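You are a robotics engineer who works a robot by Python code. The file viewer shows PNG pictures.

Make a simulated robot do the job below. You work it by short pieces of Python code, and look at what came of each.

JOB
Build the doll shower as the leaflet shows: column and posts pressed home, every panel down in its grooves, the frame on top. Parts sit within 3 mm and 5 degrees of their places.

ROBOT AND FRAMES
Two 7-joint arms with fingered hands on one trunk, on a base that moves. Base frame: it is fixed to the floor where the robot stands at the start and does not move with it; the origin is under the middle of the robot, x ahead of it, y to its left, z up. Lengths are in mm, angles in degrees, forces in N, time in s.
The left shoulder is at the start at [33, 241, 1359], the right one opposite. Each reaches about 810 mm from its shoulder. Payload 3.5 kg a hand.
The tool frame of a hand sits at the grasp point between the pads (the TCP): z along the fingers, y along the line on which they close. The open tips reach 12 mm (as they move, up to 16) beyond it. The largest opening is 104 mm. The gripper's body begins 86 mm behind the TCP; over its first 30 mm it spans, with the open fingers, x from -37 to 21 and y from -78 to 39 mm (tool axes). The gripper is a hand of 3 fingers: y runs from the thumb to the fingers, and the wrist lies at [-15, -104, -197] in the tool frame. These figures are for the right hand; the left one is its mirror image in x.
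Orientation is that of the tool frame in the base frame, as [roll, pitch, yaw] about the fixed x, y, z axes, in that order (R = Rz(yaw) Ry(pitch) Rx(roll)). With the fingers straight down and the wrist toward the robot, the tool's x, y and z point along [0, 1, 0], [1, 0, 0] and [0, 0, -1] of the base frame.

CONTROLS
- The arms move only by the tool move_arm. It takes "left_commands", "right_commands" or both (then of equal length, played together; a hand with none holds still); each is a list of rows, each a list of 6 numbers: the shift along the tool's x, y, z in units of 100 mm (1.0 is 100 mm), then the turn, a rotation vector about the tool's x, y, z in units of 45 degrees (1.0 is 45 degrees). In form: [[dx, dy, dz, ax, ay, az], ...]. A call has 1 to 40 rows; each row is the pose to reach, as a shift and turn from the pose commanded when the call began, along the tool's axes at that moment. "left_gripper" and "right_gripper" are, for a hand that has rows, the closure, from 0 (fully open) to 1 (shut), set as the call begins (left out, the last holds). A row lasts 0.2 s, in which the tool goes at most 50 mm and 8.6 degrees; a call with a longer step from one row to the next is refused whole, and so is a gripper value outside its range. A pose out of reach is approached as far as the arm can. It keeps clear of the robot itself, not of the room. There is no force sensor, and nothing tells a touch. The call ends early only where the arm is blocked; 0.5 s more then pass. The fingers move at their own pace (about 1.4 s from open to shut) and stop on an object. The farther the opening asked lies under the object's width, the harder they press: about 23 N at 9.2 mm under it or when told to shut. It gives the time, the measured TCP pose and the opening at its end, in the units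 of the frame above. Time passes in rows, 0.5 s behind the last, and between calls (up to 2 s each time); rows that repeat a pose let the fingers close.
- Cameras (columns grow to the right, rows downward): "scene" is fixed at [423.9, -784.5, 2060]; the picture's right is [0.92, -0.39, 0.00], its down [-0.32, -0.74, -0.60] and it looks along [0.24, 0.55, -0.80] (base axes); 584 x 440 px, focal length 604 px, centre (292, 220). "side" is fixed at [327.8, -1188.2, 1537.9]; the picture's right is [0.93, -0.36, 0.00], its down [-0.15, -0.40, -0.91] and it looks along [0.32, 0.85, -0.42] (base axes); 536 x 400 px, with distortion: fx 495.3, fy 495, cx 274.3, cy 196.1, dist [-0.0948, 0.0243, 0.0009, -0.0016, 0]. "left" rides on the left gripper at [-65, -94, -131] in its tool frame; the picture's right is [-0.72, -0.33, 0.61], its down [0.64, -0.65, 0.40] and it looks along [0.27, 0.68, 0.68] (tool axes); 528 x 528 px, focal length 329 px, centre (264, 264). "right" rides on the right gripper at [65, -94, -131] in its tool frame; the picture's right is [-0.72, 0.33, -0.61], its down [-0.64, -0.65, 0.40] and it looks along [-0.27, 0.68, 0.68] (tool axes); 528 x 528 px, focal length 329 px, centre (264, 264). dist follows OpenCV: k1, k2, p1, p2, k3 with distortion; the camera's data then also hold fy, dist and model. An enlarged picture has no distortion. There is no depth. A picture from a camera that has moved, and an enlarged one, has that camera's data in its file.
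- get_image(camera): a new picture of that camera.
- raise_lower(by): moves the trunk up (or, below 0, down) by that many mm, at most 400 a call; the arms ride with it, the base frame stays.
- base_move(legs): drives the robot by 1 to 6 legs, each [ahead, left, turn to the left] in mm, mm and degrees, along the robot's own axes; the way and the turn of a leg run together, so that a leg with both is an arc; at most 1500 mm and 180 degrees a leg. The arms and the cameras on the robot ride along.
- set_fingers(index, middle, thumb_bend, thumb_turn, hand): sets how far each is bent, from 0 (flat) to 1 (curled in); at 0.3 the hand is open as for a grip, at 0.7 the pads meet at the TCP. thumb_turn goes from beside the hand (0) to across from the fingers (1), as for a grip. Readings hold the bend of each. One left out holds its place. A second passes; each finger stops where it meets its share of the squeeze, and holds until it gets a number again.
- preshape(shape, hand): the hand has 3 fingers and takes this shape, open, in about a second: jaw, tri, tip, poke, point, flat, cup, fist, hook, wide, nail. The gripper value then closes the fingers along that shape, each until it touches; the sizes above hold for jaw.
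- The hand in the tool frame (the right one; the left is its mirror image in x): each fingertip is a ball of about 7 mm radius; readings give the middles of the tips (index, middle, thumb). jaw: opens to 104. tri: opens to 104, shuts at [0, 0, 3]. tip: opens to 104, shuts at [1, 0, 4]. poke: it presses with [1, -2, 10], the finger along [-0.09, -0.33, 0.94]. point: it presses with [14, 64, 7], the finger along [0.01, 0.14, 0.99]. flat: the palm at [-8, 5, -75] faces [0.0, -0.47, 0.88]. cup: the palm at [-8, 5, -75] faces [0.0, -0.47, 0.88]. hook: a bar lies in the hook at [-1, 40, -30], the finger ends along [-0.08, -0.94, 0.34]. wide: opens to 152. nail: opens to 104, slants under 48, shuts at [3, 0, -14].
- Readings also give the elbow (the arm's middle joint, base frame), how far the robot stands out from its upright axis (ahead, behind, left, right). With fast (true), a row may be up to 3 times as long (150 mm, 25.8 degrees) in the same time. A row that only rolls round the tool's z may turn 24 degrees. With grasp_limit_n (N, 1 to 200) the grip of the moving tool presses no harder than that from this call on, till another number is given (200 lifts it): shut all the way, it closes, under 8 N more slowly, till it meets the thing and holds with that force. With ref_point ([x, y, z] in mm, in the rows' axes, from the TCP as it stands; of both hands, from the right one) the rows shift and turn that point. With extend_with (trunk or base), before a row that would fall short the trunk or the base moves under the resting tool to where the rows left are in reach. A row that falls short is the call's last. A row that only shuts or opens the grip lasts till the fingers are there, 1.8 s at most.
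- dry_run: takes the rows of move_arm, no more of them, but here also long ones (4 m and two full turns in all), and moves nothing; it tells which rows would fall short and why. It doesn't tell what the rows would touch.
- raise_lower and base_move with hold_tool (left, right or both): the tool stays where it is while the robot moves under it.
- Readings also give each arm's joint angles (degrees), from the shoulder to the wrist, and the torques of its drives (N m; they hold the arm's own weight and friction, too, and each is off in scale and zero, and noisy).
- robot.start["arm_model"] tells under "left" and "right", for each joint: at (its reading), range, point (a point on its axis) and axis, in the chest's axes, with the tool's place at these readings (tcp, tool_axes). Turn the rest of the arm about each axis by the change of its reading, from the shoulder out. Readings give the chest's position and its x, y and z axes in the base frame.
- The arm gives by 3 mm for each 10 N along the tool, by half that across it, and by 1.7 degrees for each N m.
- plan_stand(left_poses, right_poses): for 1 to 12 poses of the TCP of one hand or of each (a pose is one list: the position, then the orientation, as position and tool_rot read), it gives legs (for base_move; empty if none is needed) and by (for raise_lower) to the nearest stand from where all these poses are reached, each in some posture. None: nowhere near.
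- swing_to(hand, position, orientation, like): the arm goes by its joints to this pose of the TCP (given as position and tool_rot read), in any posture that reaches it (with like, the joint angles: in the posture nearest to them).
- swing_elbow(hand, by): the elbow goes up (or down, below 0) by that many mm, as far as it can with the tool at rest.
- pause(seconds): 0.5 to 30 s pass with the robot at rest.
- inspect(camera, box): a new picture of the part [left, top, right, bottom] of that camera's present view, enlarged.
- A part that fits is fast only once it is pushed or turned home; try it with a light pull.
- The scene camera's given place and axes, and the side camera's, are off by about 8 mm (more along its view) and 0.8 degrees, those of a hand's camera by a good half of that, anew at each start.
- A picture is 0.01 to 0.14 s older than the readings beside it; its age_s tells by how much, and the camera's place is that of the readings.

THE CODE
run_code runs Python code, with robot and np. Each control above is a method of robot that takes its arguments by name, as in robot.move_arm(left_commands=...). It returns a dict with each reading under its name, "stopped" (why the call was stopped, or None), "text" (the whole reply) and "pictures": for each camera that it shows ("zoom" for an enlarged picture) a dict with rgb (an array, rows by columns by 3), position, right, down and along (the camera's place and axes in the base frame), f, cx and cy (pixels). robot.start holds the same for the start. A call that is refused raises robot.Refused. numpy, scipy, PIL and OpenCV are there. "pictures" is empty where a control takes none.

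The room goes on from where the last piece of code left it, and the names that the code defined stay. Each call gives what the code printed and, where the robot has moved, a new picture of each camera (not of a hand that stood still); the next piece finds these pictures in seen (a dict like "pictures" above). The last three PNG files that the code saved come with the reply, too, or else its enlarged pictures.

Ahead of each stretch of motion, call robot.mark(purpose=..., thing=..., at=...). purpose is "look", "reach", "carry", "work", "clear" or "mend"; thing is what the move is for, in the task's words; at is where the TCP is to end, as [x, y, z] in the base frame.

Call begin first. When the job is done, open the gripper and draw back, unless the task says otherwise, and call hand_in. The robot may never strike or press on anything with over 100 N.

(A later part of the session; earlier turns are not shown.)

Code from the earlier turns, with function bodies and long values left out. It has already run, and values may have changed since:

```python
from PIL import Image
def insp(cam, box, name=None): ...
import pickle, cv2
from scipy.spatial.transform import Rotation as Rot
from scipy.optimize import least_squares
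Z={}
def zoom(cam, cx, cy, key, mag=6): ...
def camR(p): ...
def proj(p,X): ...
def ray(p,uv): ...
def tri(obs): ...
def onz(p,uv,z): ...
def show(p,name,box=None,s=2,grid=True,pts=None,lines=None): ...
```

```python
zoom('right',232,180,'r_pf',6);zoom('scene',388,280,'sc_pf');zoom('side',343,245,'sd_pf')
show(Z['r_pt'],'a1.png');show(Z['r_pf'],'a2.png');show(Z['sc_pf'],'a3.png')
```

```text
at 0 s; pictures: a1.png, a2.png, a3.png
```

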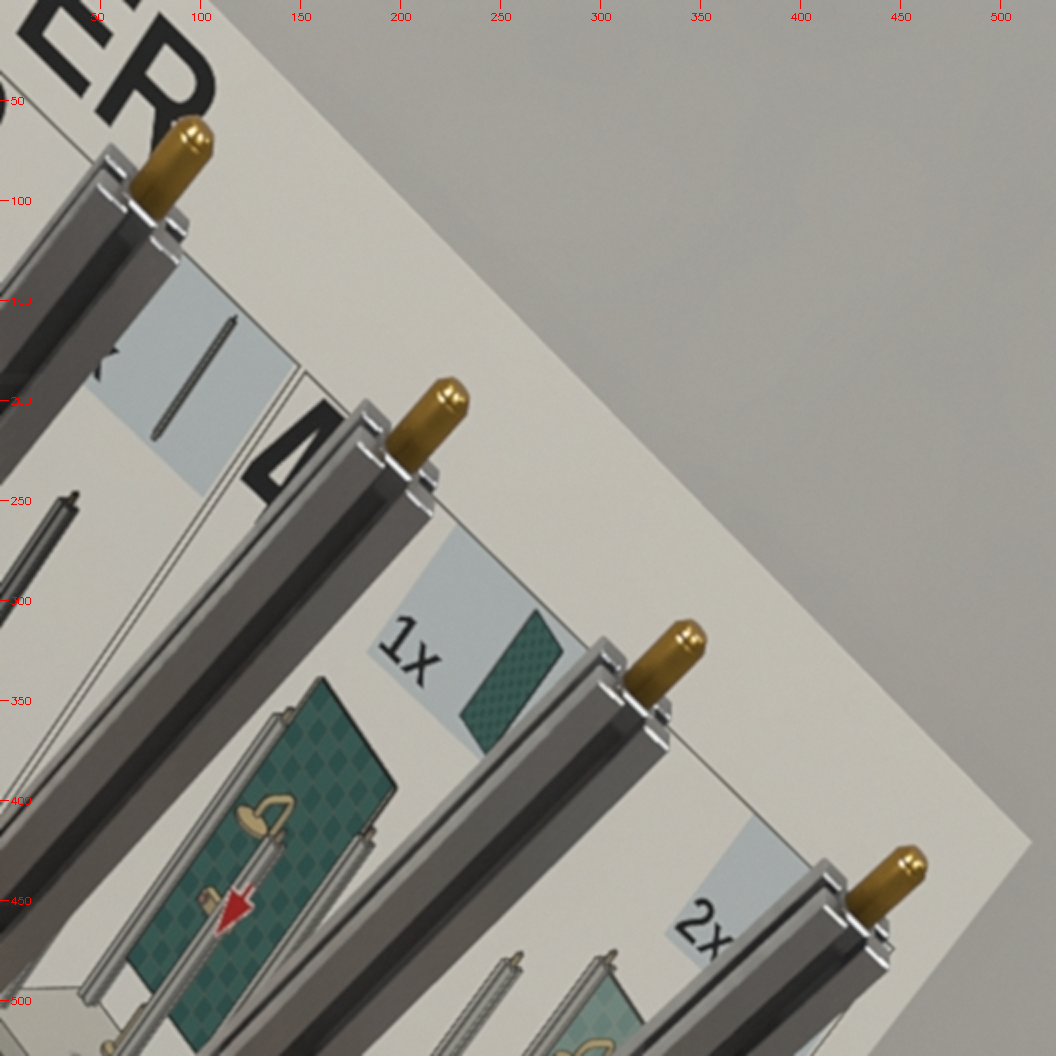

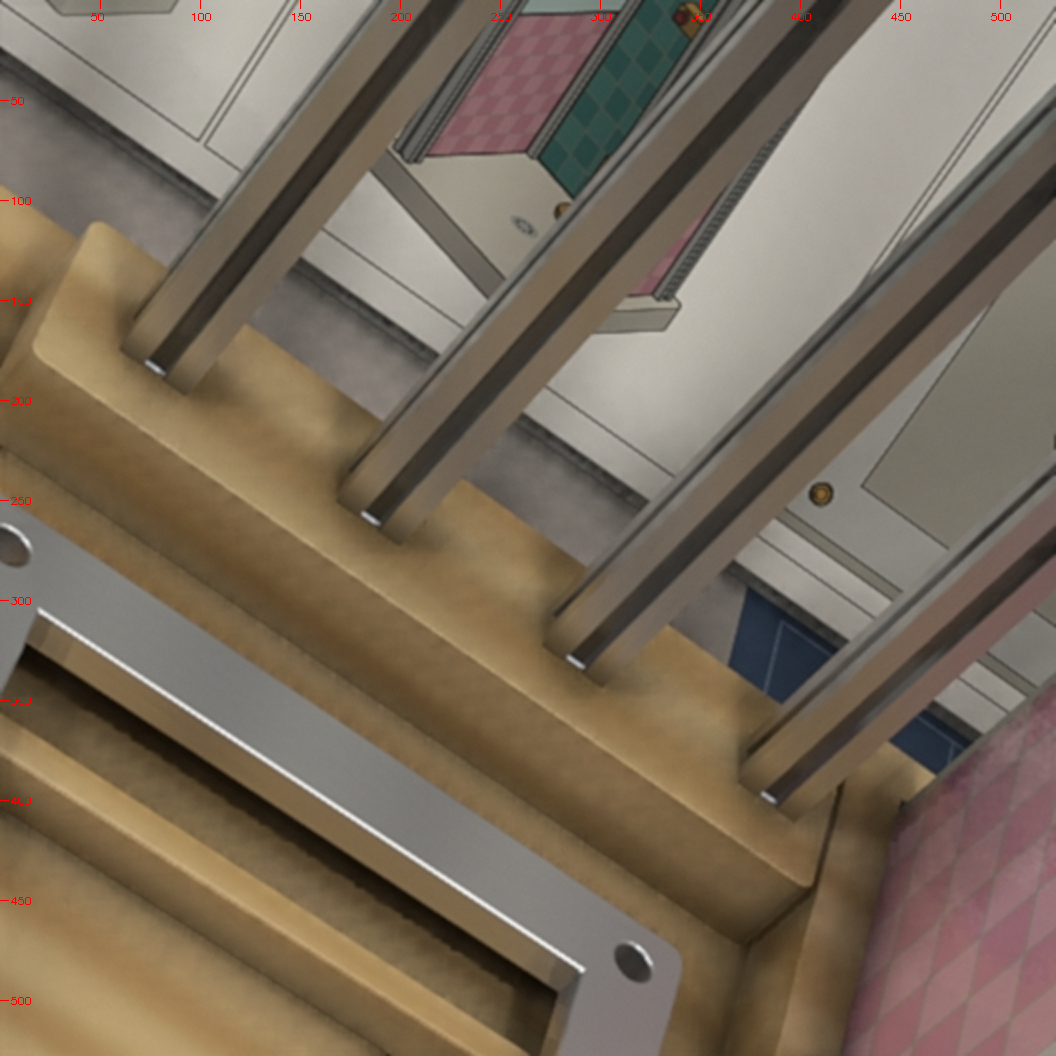

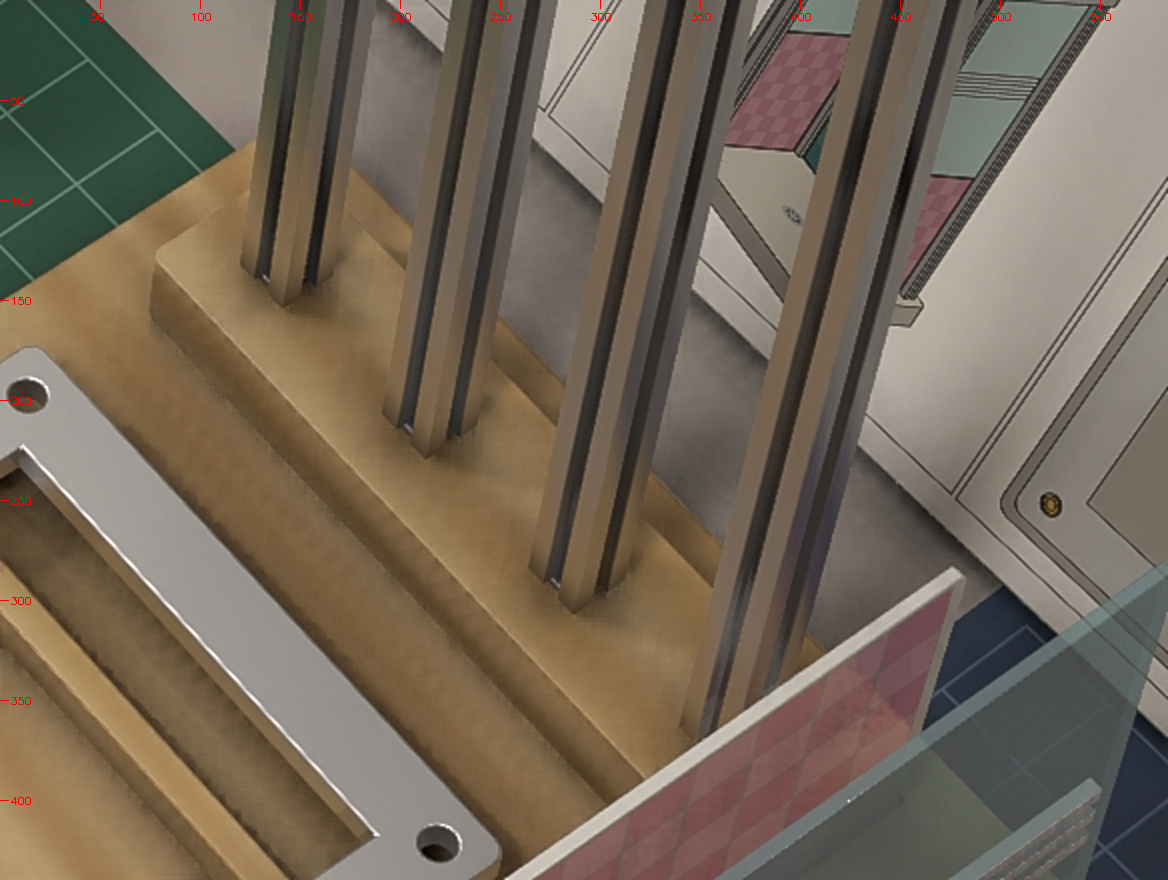

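```python
zoom('scene',297,222,'sc_t',5);zoom('side',270,218,'sd_t');zoom('left',322,160,'l_t',4.5);zoom('right',90,100,'r_t',3.7)
show(Z['sc_t'],'a1.png');show(Z['l_t'],'a2.png');show(Z['r_t'],'a3.png')
```

```text
at 0 s; pictures: a1.png, a2.png, a3.png
```

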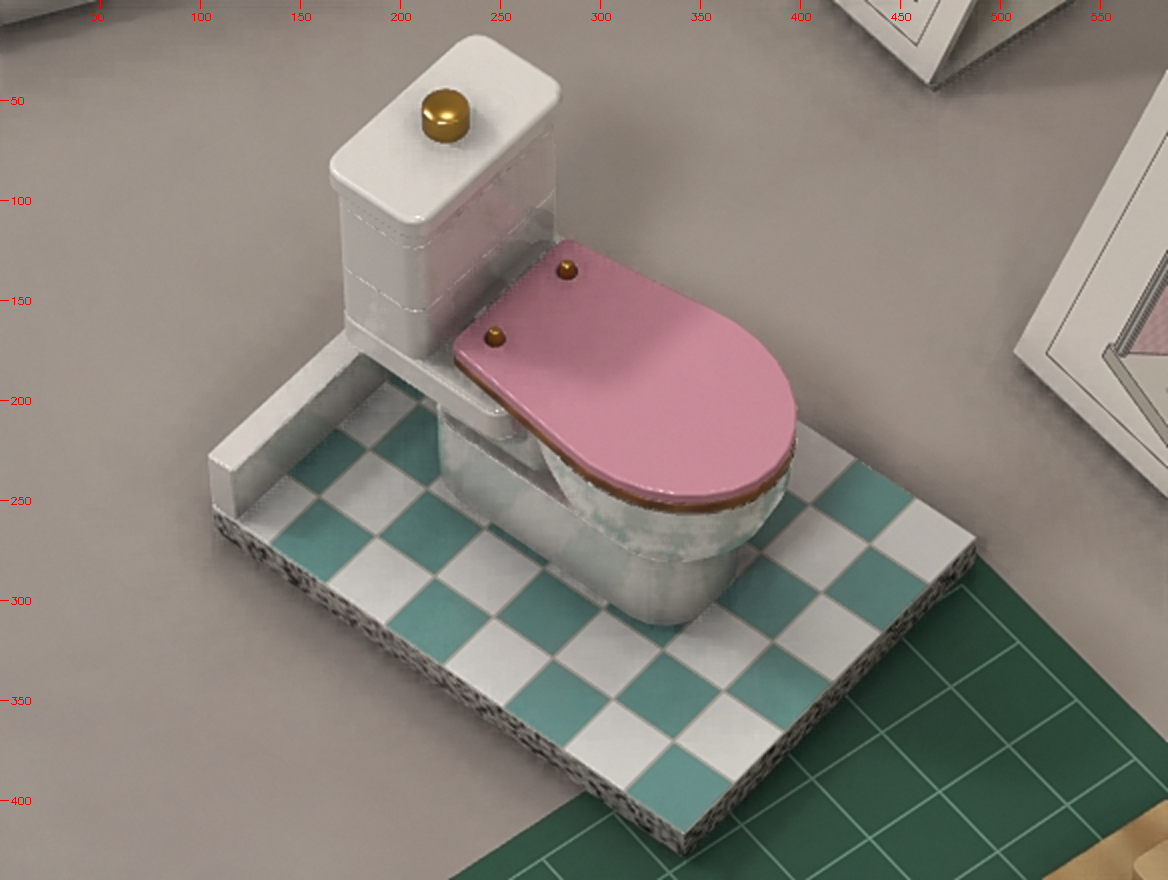

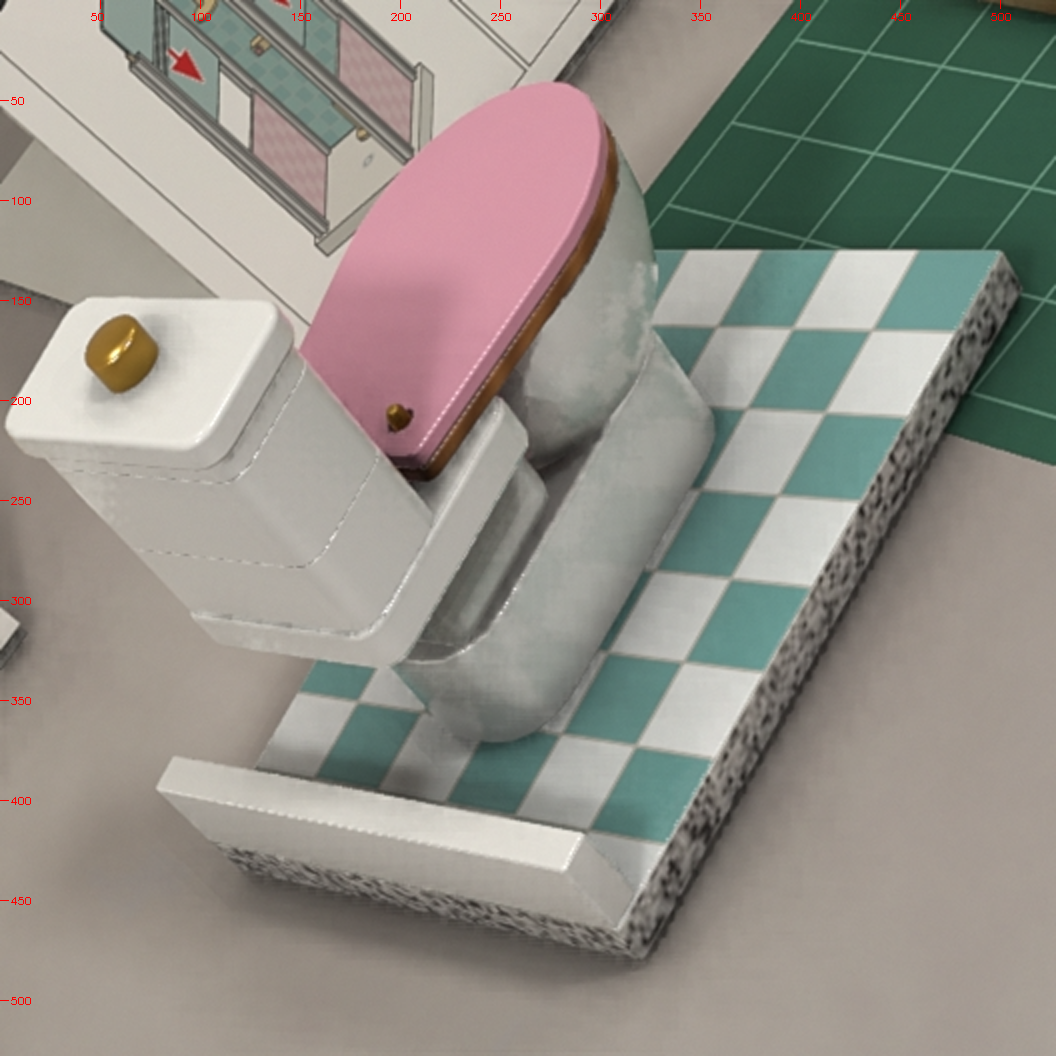

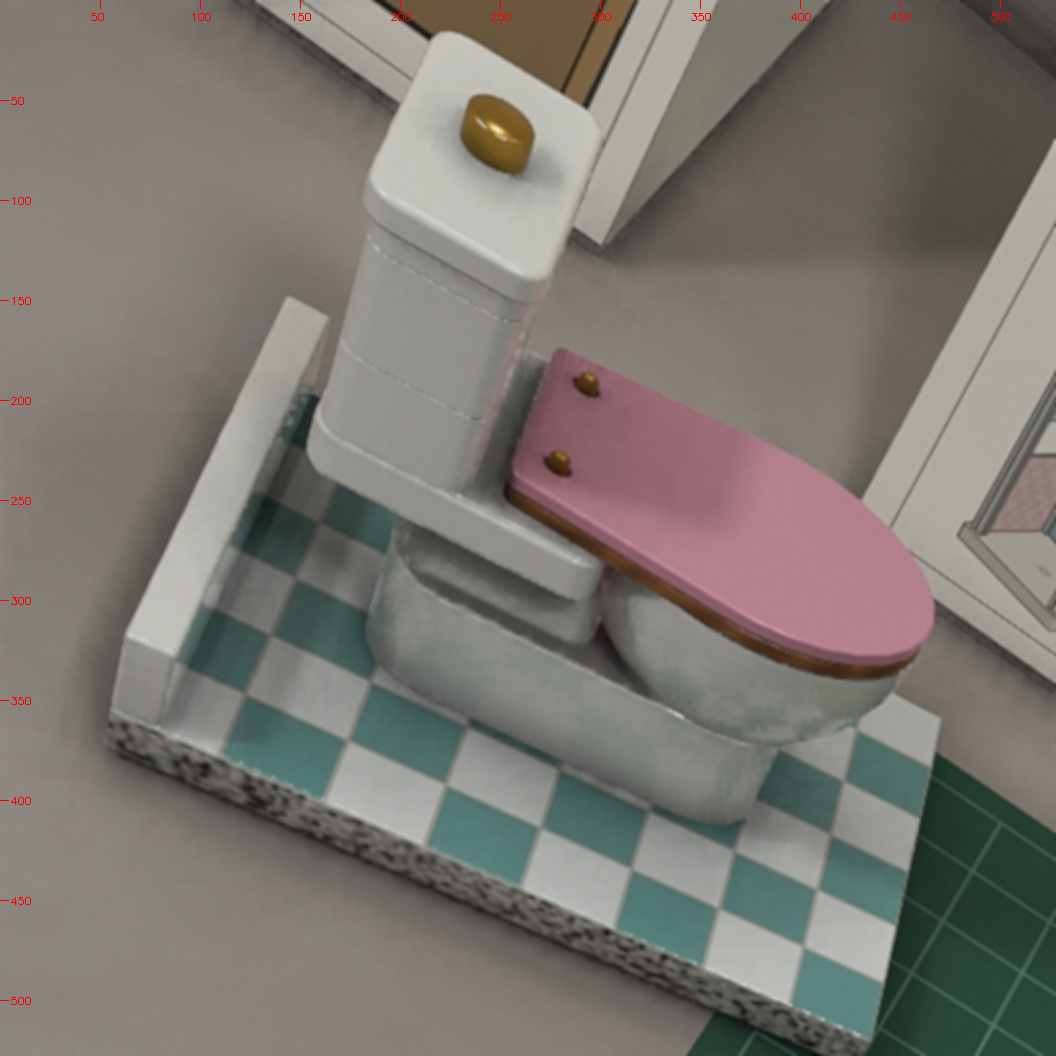

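```python
zoom('scene',410,323,'sc_p1',6);zoom('scene',455,355,'sc_p2',4.2)
show(Z['sd_t'],'a1.png');show(Z['sc_p1'],'a2.png');show(Z['sc_p2'],'a3.png')
```

```text
at 0 s; pictures: a1.png, a2.png, a3.png
```

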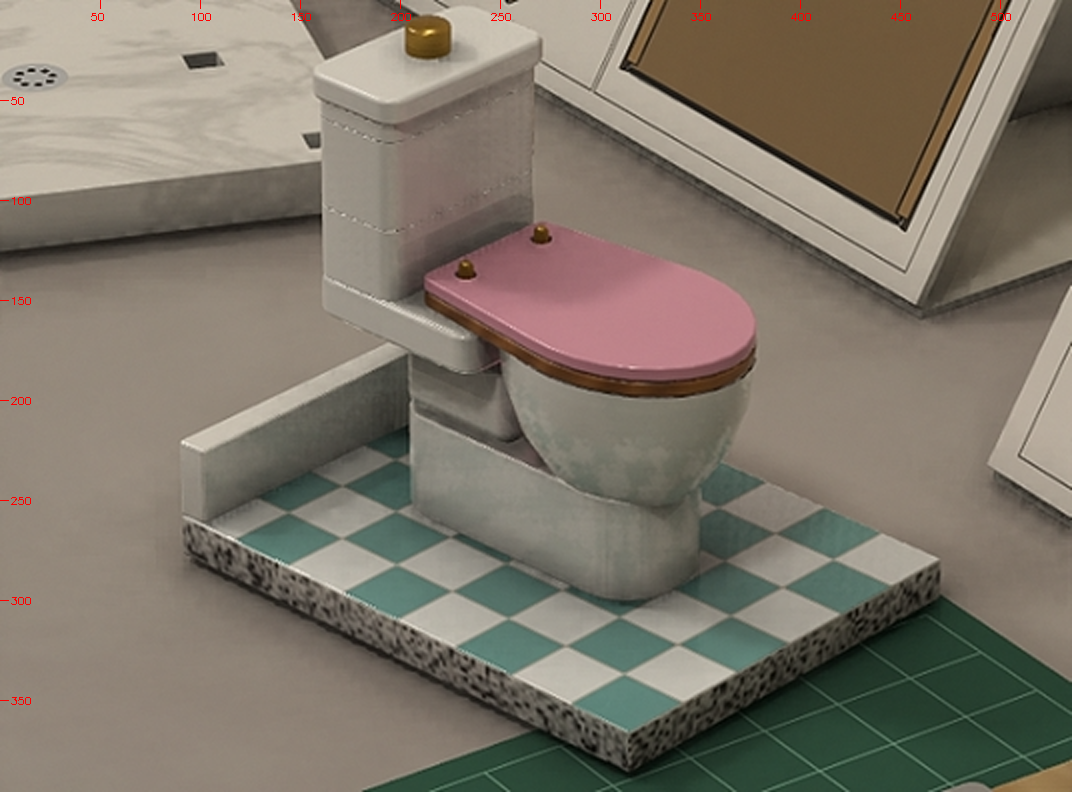

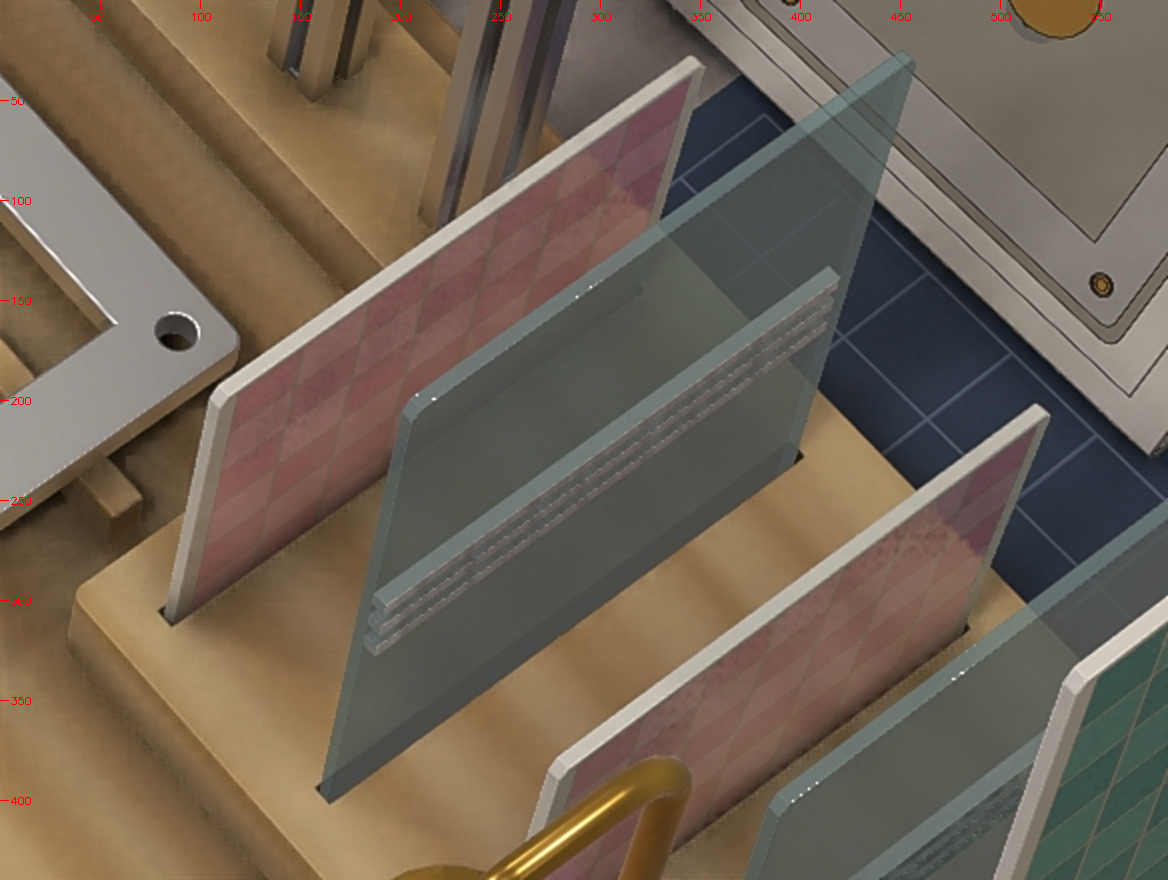

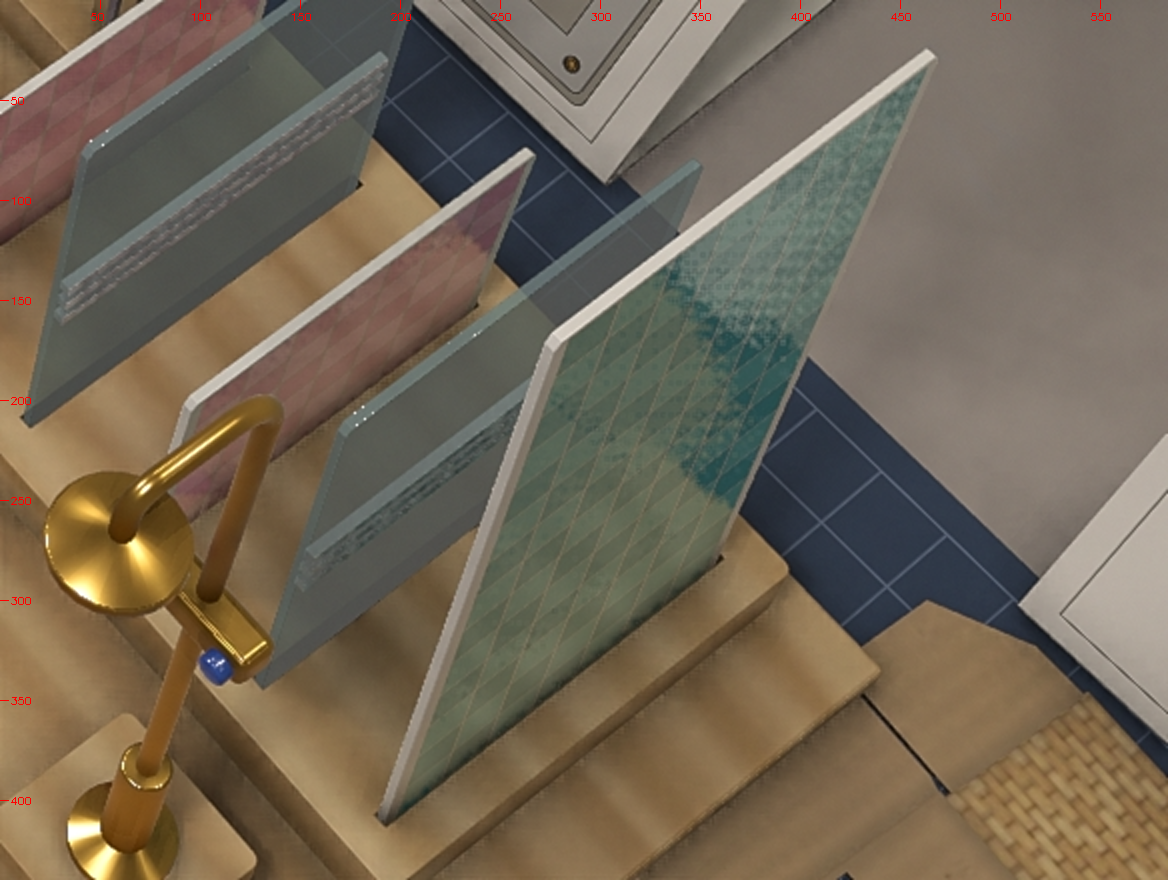

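```python
zoom('side',365,255,'sd_p1',6);zoom('side',368,310,'sd_p2',6);zoom('side',405,265,'sd_p3',3)
show(Z['sd_p1'],'a1.png');show(Z['sd_p2'],'a2.png');show(Z['sd_p3'],'a3.png')
```

```text
at 0 s; pictures: a1.png, a2.png, a3.png
```

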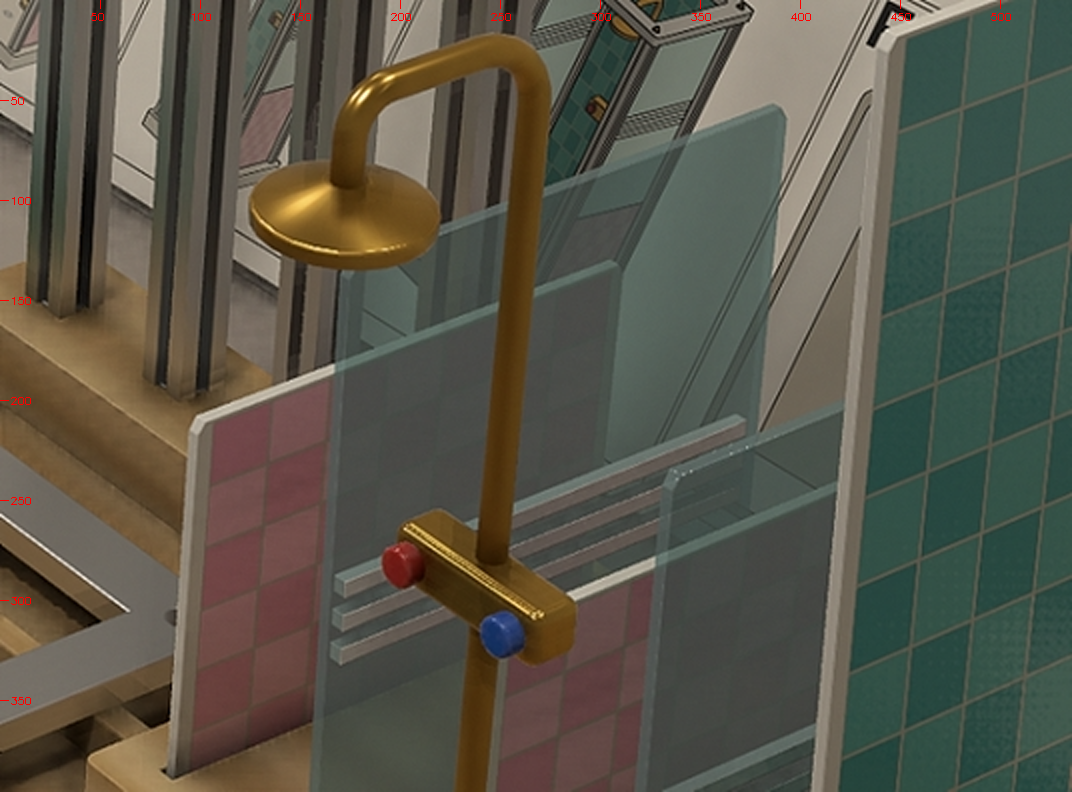

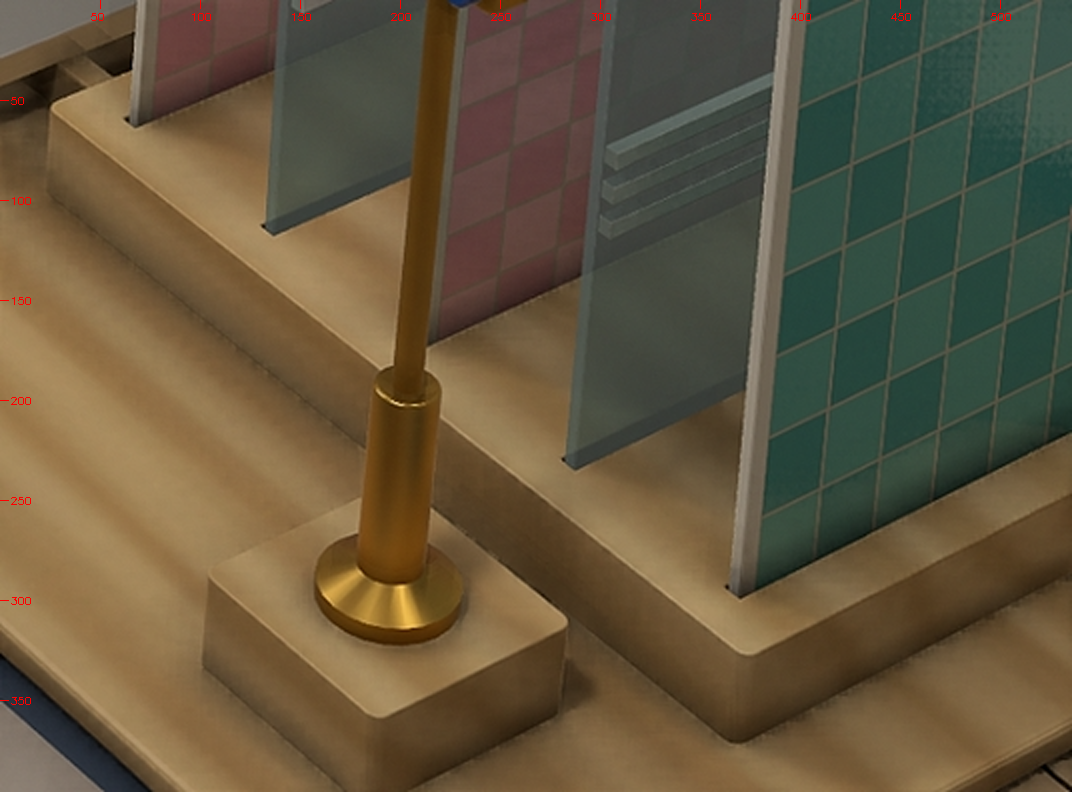

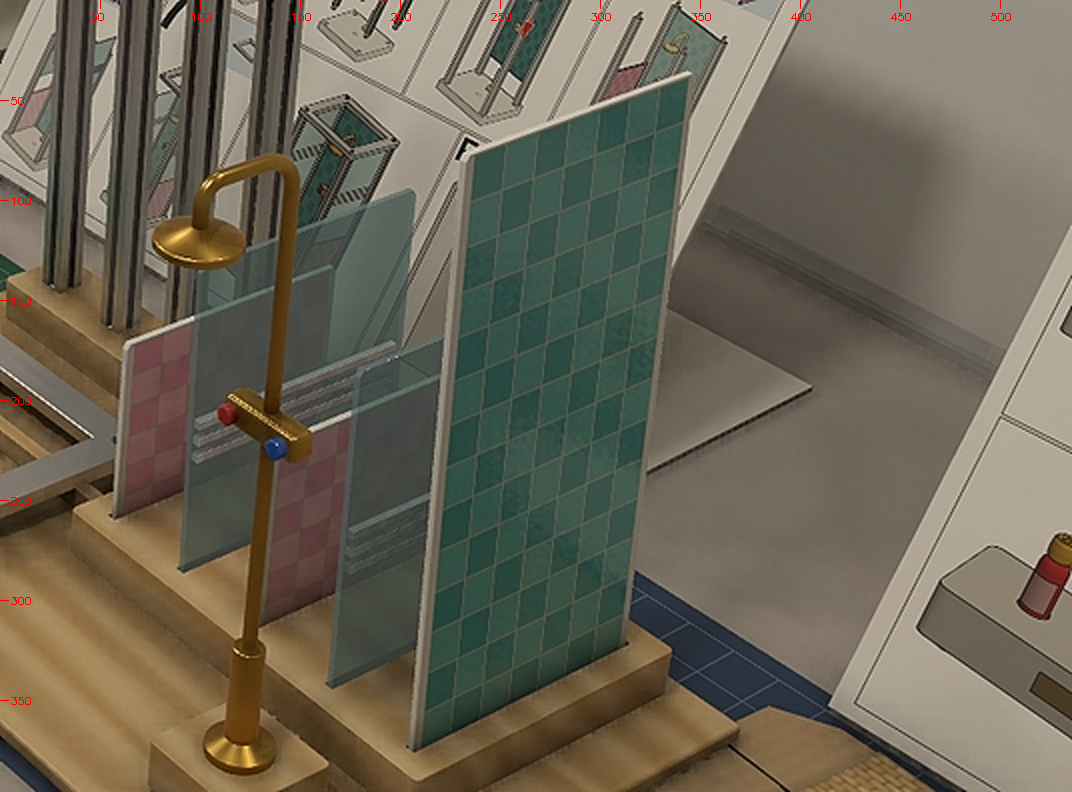

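```python
OBS=[]  # (landmark, picture key, uv, sigma px)
def add(key, d, s=2.0, sig=0.8, corner=False):
    for n,uv in d.items():
        uv=np.array(uv,float)/s
        if corner:
            g=cv2.cvtColor(Z[key]['rgb'],cv2.COLOR_RGB2GRAY)
            c=cv2.cornerSubPix(g,np.array([[uv-0.5]],np.float32),(7,7),(-1,-1),(3,50,0.01))[0,0]+0.5
            if np.linalg.norm(c-uv)<2.5: uv=c.astype(float)
        OBS.append((n,key,uv,sig))
add('sc_base',dict(hA=(254,293),hB=(756,170),hC=(911,532),hD=(389,667),hE=(745,369),drain=(538,420)))
add('sd_base',dict(hA=(274,289),hB=(679,244),hD=(347,463),hE=(656,334),drain=(488,351)))
add('l_base',dict(hB=(272,455),hD=(720,534),drain=(480,519)))
add('sc_frame',dict(fFL=(130,354),fBL=(634,26),fBR=(1045,474),fFR=(530,832),iFL=(191,362),iBL=(628,77),iBR=(985,466),iFR=(539,774)))
add('sd_frame',dict(fFL=(154,313),fBL=(609,150),fFR=(483,597),iFL=(209,319),iBL=(603,179),iBR=(902,402),iFR=(494,563)))
add('l_frame',dict(fFL=(533,617),fBL=(74,563),fBR=(424,128),fFR=(962,100),iFL=(526,580),iBL=(124,538),iBR=(430,158),iFR=(893,137)))
add('r_frame',dict(fFL=(169,571),fBL=(386,114),fBR=(904,460),fFR=(771,923),iFL=(231,564),iBL=(411,167),iBR=(864,466),iFR=(744,866)))
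add('sc_pt',dict(P1=(335,178),P2=(507,339),P3=(685,506),P4=(869,678)),sig=1.2)
add('sd_pt',dict(P1=(328,127),P2=(461,186),P3=(600,250),P4=(748,318)),sig=1.2)
add('r_pt',dict(P1=(192,138),P2=(448,398),P3=(686,640),P4=(908,866)),sig=1.2)
for key,L in dict(sc_t=[(672,741),(611,699),(553,657),(494,617),(436,576),(377,535),(319,495)],l_t=[(873,329),(829,410),(780,493),(732,577),(685,660),(637,745)],r_t=[(803,947),(718,908),(632,868),(539,827),(445,785),(346,740),(246,693)],sd_t=[(625,675),(564,646),(506,617),(451,590),(397,563),(344,537),(292,512)]).items():
    add(key,{f't{i}':uv for i,uv in enumerate(L)},corner=True,sig=0.5)
add('sc_t',dict(tfar=(976,539),tpin=(495,335)));add('r_t',dict(tfar=(940,719),tpin=(560,460)));add('sd_t',dict(tfar=(939,560),tpin=(466,267)));add('l_t',dict(tpin=(397,415)))
add('sc_p2',dict(gTF=(553,341),gTB=(930,53),gBF=(383,819),blue=(214,668)),sig=1.5)
add('sd_p3',dict(gTF=(468,155),gTB=(687,74),gBF=(413,748),blue=(275,448)),sig=1.5)
CAMS=['scene','side','left','right']
CORR={c:np.zeros(6) for c in CAMS}
def cc(p,corr=None):
    c=(corr or CORR)[p['cam']]
    R=camR(p)
    U,_,Vt=np.linalg.svd(R);R=U@Vt
    q=dict(p);q['position']=np.array(p['position'])+c[:3]@R
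    R2=Rot.from_rotvec(np.radians(c[3:])).as_matrix().T@R
    q['right'],q['down'],q['along']=R2
    return q
LEVEL=[['hA','hB','hC','hD','hE'],['fFL','fBL','fBR','fFR','iFL','iBL','iBR','iFR'],['P1','P2','P3','P4'],[f't{i}' for i in range(7)]+['tfar']]
LM={}
def BA(verbose=True):
    names=sorted({o[0] for o in OBS})
    for n in names:
        if n not in LM:
            ob=[(cc(Z[k]),uv) for nn,k,uv,s in OBS if nn==n]
            LM[n]=tri(ob)[0] if len(ob)>1 else onz(ob[0][0],ob[0][1],800)
    x0=np.r_[np.concatenate([CORR[c] for c in CAMS]),np.concatenate([LM[n] for n in names])]
    keys=sorted({o[1] for o in OBS})
    def res(x,split=False):
        corr={c:x[6*i:6*i+6] for i,c in enumerate(CAMS)}
        L={n:x[24+3*i:27+3*i] for i,n in enumerate(names)}
        P={k:cc(Z[k],corr) for k in keys}
        r=[(proj(P[k],L[n])[0]-uv)/s for n,k,uv,s in OBS]
        if split: return r
        r=list(np.concatenate(r))
        for c in CAMS:
            sp,sa=(6,0.6) if c in('scene','side') else (3,0.35)
            r+=list(corr[c][:3]/sp)+list(corr[c][3:]/sa)
        for g in LEVEL:
            z=np.array([L[n][2] for n in g]);r+=list((z-z.mean())/0.15)
        return np.array(r)
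    s=least_squares(res,x0,loss='soft_l1',f_scale=2)
    x=s.x
    for i,c in enumerate(CAMS): CORR[c]=x[6*i:6*i+6]
    for i,n in enumerate(names): LM[n]=x[24+3*i:27+3*i]
    if verbose:
        for c in CAMS: print(c,CORR[c])
        for n in names: print(n,LM[n])
        for (n,k,uv,sg),r in zip(OBS,res(x,True)):
            if np.linalg.norm(r)>2: print('big',n,k,r*sg)
        print('cost',s.cost,len(OBS))
BA()
```

```text
scene [-2.27 -1.36 -0.52  0.71 -0.6   0.16]
side [-3.88 -3.95 -2.79 -0.1  -0.28 -0.59]
left [ 0.92 -1.17  3.94 -0.35 -0.05  0.  ]
right [ 0.12  0.52 -1.55  0.24 -0.13  0.28]
P1 [ 886.63 -100.21 1099.65]
P2 [ 896.77 -144.01 1099.66]
P3 [ 906.76 -187.81 1099.67]
P4 [ 916.79 -231.55 1099.67]
blue [ 794.53 -452.77  961.67]
drain [732.77 381.43 802.03]
fBL [ 826.25 -105.27  808.7 ]
fBR [ 855.04 -229.87  808.68]
fFL [ 701.46 -134.07  808.63]
fFR [ 730.17 -258.7   808.67]
gBF [ 865.09 -459.32  810.89]
gTB [ 976.09 -422.32 1066.58]
gTF [ 862.4  -449.17 1066.59]
hA [683.52 449.27 801.58]
hB [811.05 439.95 801.58]
hC [801.51 312.02 801.58]
hD [673.96 321.06 801.58]
hE [784.46 377.52 801.59]
iBL [ 819.86 -115.72  808.61]
iBR [ 844.99 -223.46  808.64]
iFL [ 711.87 -140.78  808.62]
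iFR [ 736.72 -248.57  808.68]
t0 [780.09   2.14 794.9 ]
t1 [771.13  19.88 794.91]
t2 [762.1   37.85 794.95]
t3 [753.27  55.58 794.95]
t4 [744.21  73.58 794.97]
t5 [735.29  91.33 794.98]
t6 [726.43 109.43 794.95]
tfar [877.48  29.2  794.91]
tpin [767.08  84.81 871.51]
cost 12.769598398049348 99
at 0 s; pictures: none, as the robot has not moved
```

```python
def T(*a):
    X,e=tri([(cc(Z[k]),np.array(uv)/2.0) for k,uv in a]); return X,e
def rect(p,O,U,V,ur,vr,res,name=None,tick=5):
    # picture on plane O+u U+v V ; u to the right, v up
    p=cc(p) if 'done' not in p else p
    us=np.arange(ur[0],ur[1],res)+res/2;vs=np.arange(vr[1],vr[0],-res)-res/2
    uu,vv=np.meshgrid(us,vs)
    X=np.array(O)+uu.reshape(-1,1)*np.array(U)+vv.reshape(-1,1)*np.array(V)
    q=proj(p,X)-0.5
    im=cv2.remap(p['rgb'],q[:,0].reshape(uu.shape).astype(np.float32),q[:,1].reshape(uu.shape).astype(np.float32),cv2.INTER_CUBIC)
    im=im.copy()
    if tick:
        for u in np.arange(np.ceil(ur[0]/tick)*tick,ur[1],tick):
            x=int((u-ur[0])/res);cv2.line(im,(x,0),(x,8),(255,0,0),1);cv2.putText(im,'%g'%u,(x-6,20),0,0.33,(255,0,0),1)
        for v in np.arange(np.ceil(vr[0]/tick)*tick,vr[1],tick):
            y=int((vr[1]-v)/res);cv2.line(im,(0,y),(8,y),(255,0,0),1);cv2.putText(im,'%g'%v,(10,y+4),0,0.33,(255,0,0),1)
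    if name: Image.fromarray(im).save(name)
    return im
def ax(a): a=np.radians(a);return np.array([np.cos(a),np.sin(a),0]),np.array([-np.sin(a),np.cos(a),0])
EZ=np.array([0,0,1.0])
tu,tv=ax(12.95)
print('post top near corner',T(('sc_pt',(498,414)),('sd_pt',(453,239))), T(('sc_pt',(444,372)),('sd_pt',(414,225)),('r_pt',(356,440))))
print('post foot', T(('sc_pf',(384,415)),('r_pf',(337,497))), T(('sc_pf',(428,458)),('r_pf',(400,544))))
print('pink1 TF',T(('sc_p1',(222,390)),('sd_p1',(203,418))),'TB',T(('sc_p1',(692,64)),('sd_p1',(612,262))),'BF',T(('sc_p1',(171,617)),('sd_p1',(174,772))))
print('glass1 TF',T(('sc_p1',(415,402)),('sd_p1',(352,268))),'TB',T(('sc_p1',(904,58)),('sd_p1',(775,107))),'BF',T(('sc_p1',(328,795)),('sd_p2',(273,229))))
print('glass2 TF',T(('sc_p1',(785,800)),('sd_p1',(677,469))),'BF',T(('sc_p2',(262,682)),('sd_p2',(573,464))))
ims=[rect(Z['sc_pt'],[*LM[n][:2],1090],tu,tv,(-14,14),(-14,14),0.05,tick=2) for n in('P2','P4')]
Image.fromarray(np.hstack(ims)).save('a1.png')
bu,bv=ax(-4.2)
BC=np.mean([LM[n] for n in('hA','hB','hC','hD')],0);print(BC)
rect(Z['sc_base'],BC,bu,bv,(-90,90),(-90,90),0.18,'a2.png',10)
FC=np.mean([LM[n] for n in('fFL','fBL','fFR','fBR')],0);print(FC)
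rect(Z['sc_frame'],FC,tu,tv,(-90,90),(-90,90),0.18,'a3.png',10);
```

```text
post top near corner (array([ 891.32, -152.49, 1091.3 ]), [0.2, 0.2]) (array([ 888.42, -139.3 , 1090.07]), [0.6, 0.2, 0.6])
post foot (array([ 890.18, -139.11,  811.03]), [0.5, 0.5]) (array([ 893.31, -152.21,  810.95]), [0.1, 0.1])
pink1 TF (array([ 826.14, -283.44,  898.88]), [0.3, 0.3]) TB (array([ 937.63, -258.37,  899.97]), [0.2, 0.2]) BF (array([ 824.73, -284.73,  811.52]), [0.2, 0.2])
glass1 TF (array([ 835.65, -322.51,  954.86]), [0.0, 0.0]) TB (array([ 946.93, -298.07,  957.48]), [0.0, 0.0]) BF (array([ 834.6 , -328.5 ,  811.25]), [0.1, 0.1])
glass2 TF (array([ 854.64, -412.51,  958.46]), [0.1, 0.1]) BF (array([ 855.14, -415.56,  810.58]), [0.1, 0.1])
[742.51 380.57 801.58]
[ 778.23 -181.98  808.67]
at 0 s; pictures: a1.png, a2.png, a3.png
```

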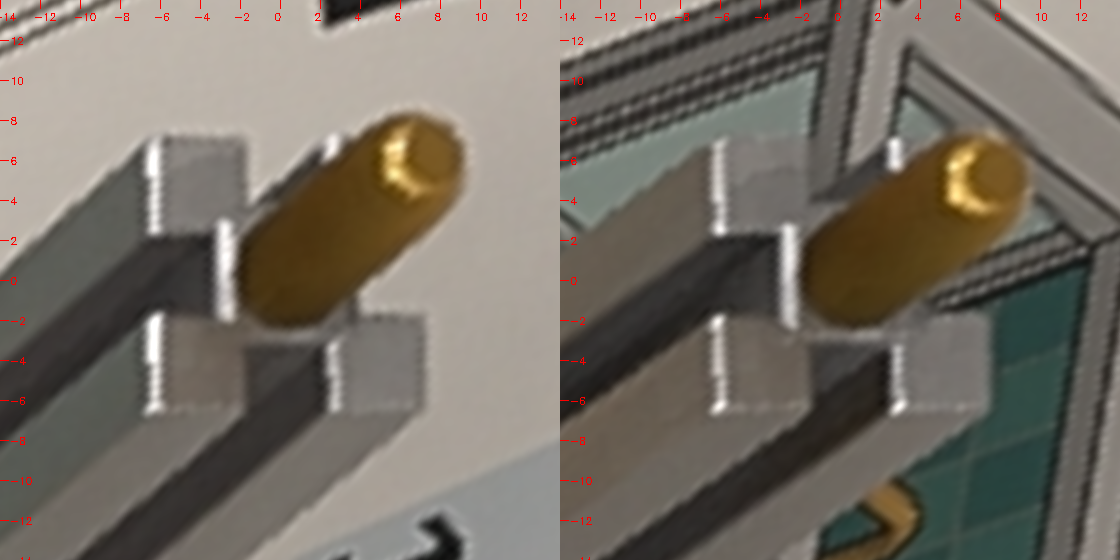

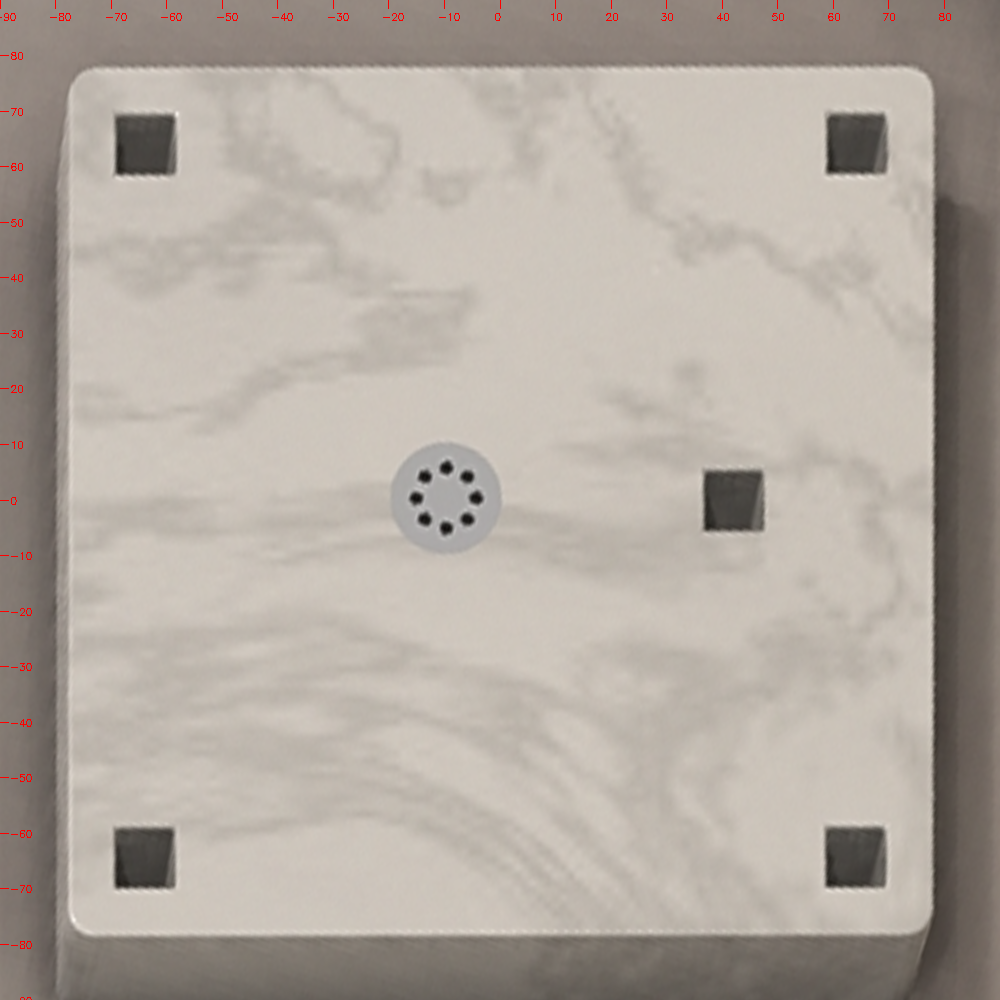

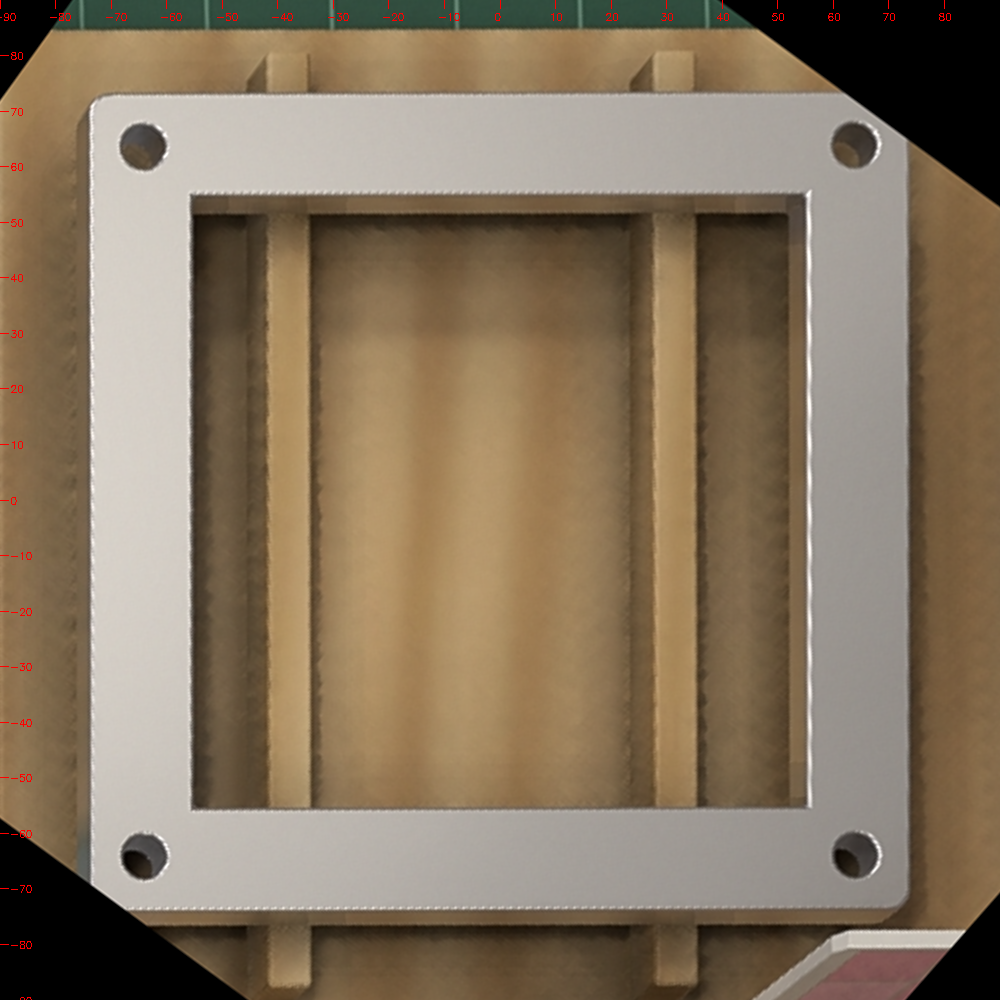

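```python
zoom('scene',165,277,'sc_rh',5);zoom('side',140,150,'sd_rh',4.5);zoom('scene',75,155,'sc_lh',4)
show(Z['sc_rh'],'a1.png');show(Z['sd_rh'],'a2.png');show(Z['sc_lh'],'a3.png')
S=dict(robot.start['pictures']['scene']);S['cam']='scene';S=cc(S)
for uv in [(136,152),(243,97),(386,440),(260,282),(285,305),(395,437)]:
    print(uv,onz(S,uv,785))
print('floor base',[onz(S,uv,z) for uv,z in [((147,430),150),((135,397),150),((147,430),250)]])
```

```text
(136, 152) [470.82 527.43 785.  ]
(243, 97) [839.27 626.26 785.  ]
(386, 440) [ 745.04 -488.74  785.  ]
(260, 282) [643.07 -28.2  785.  ]
(285, 305) [ 674.89 -112.01  785.  ]
(395, 437) [ 765.17 -490.68  785.  ]
floor base [array([229.32, -18.8 , 150.  ]), array([220.77, 101.19, 150.  ]), array([239.41, -58.78, 250.  ])]
at 0 s; pictures: a1.png, a2.png, a3.png
```

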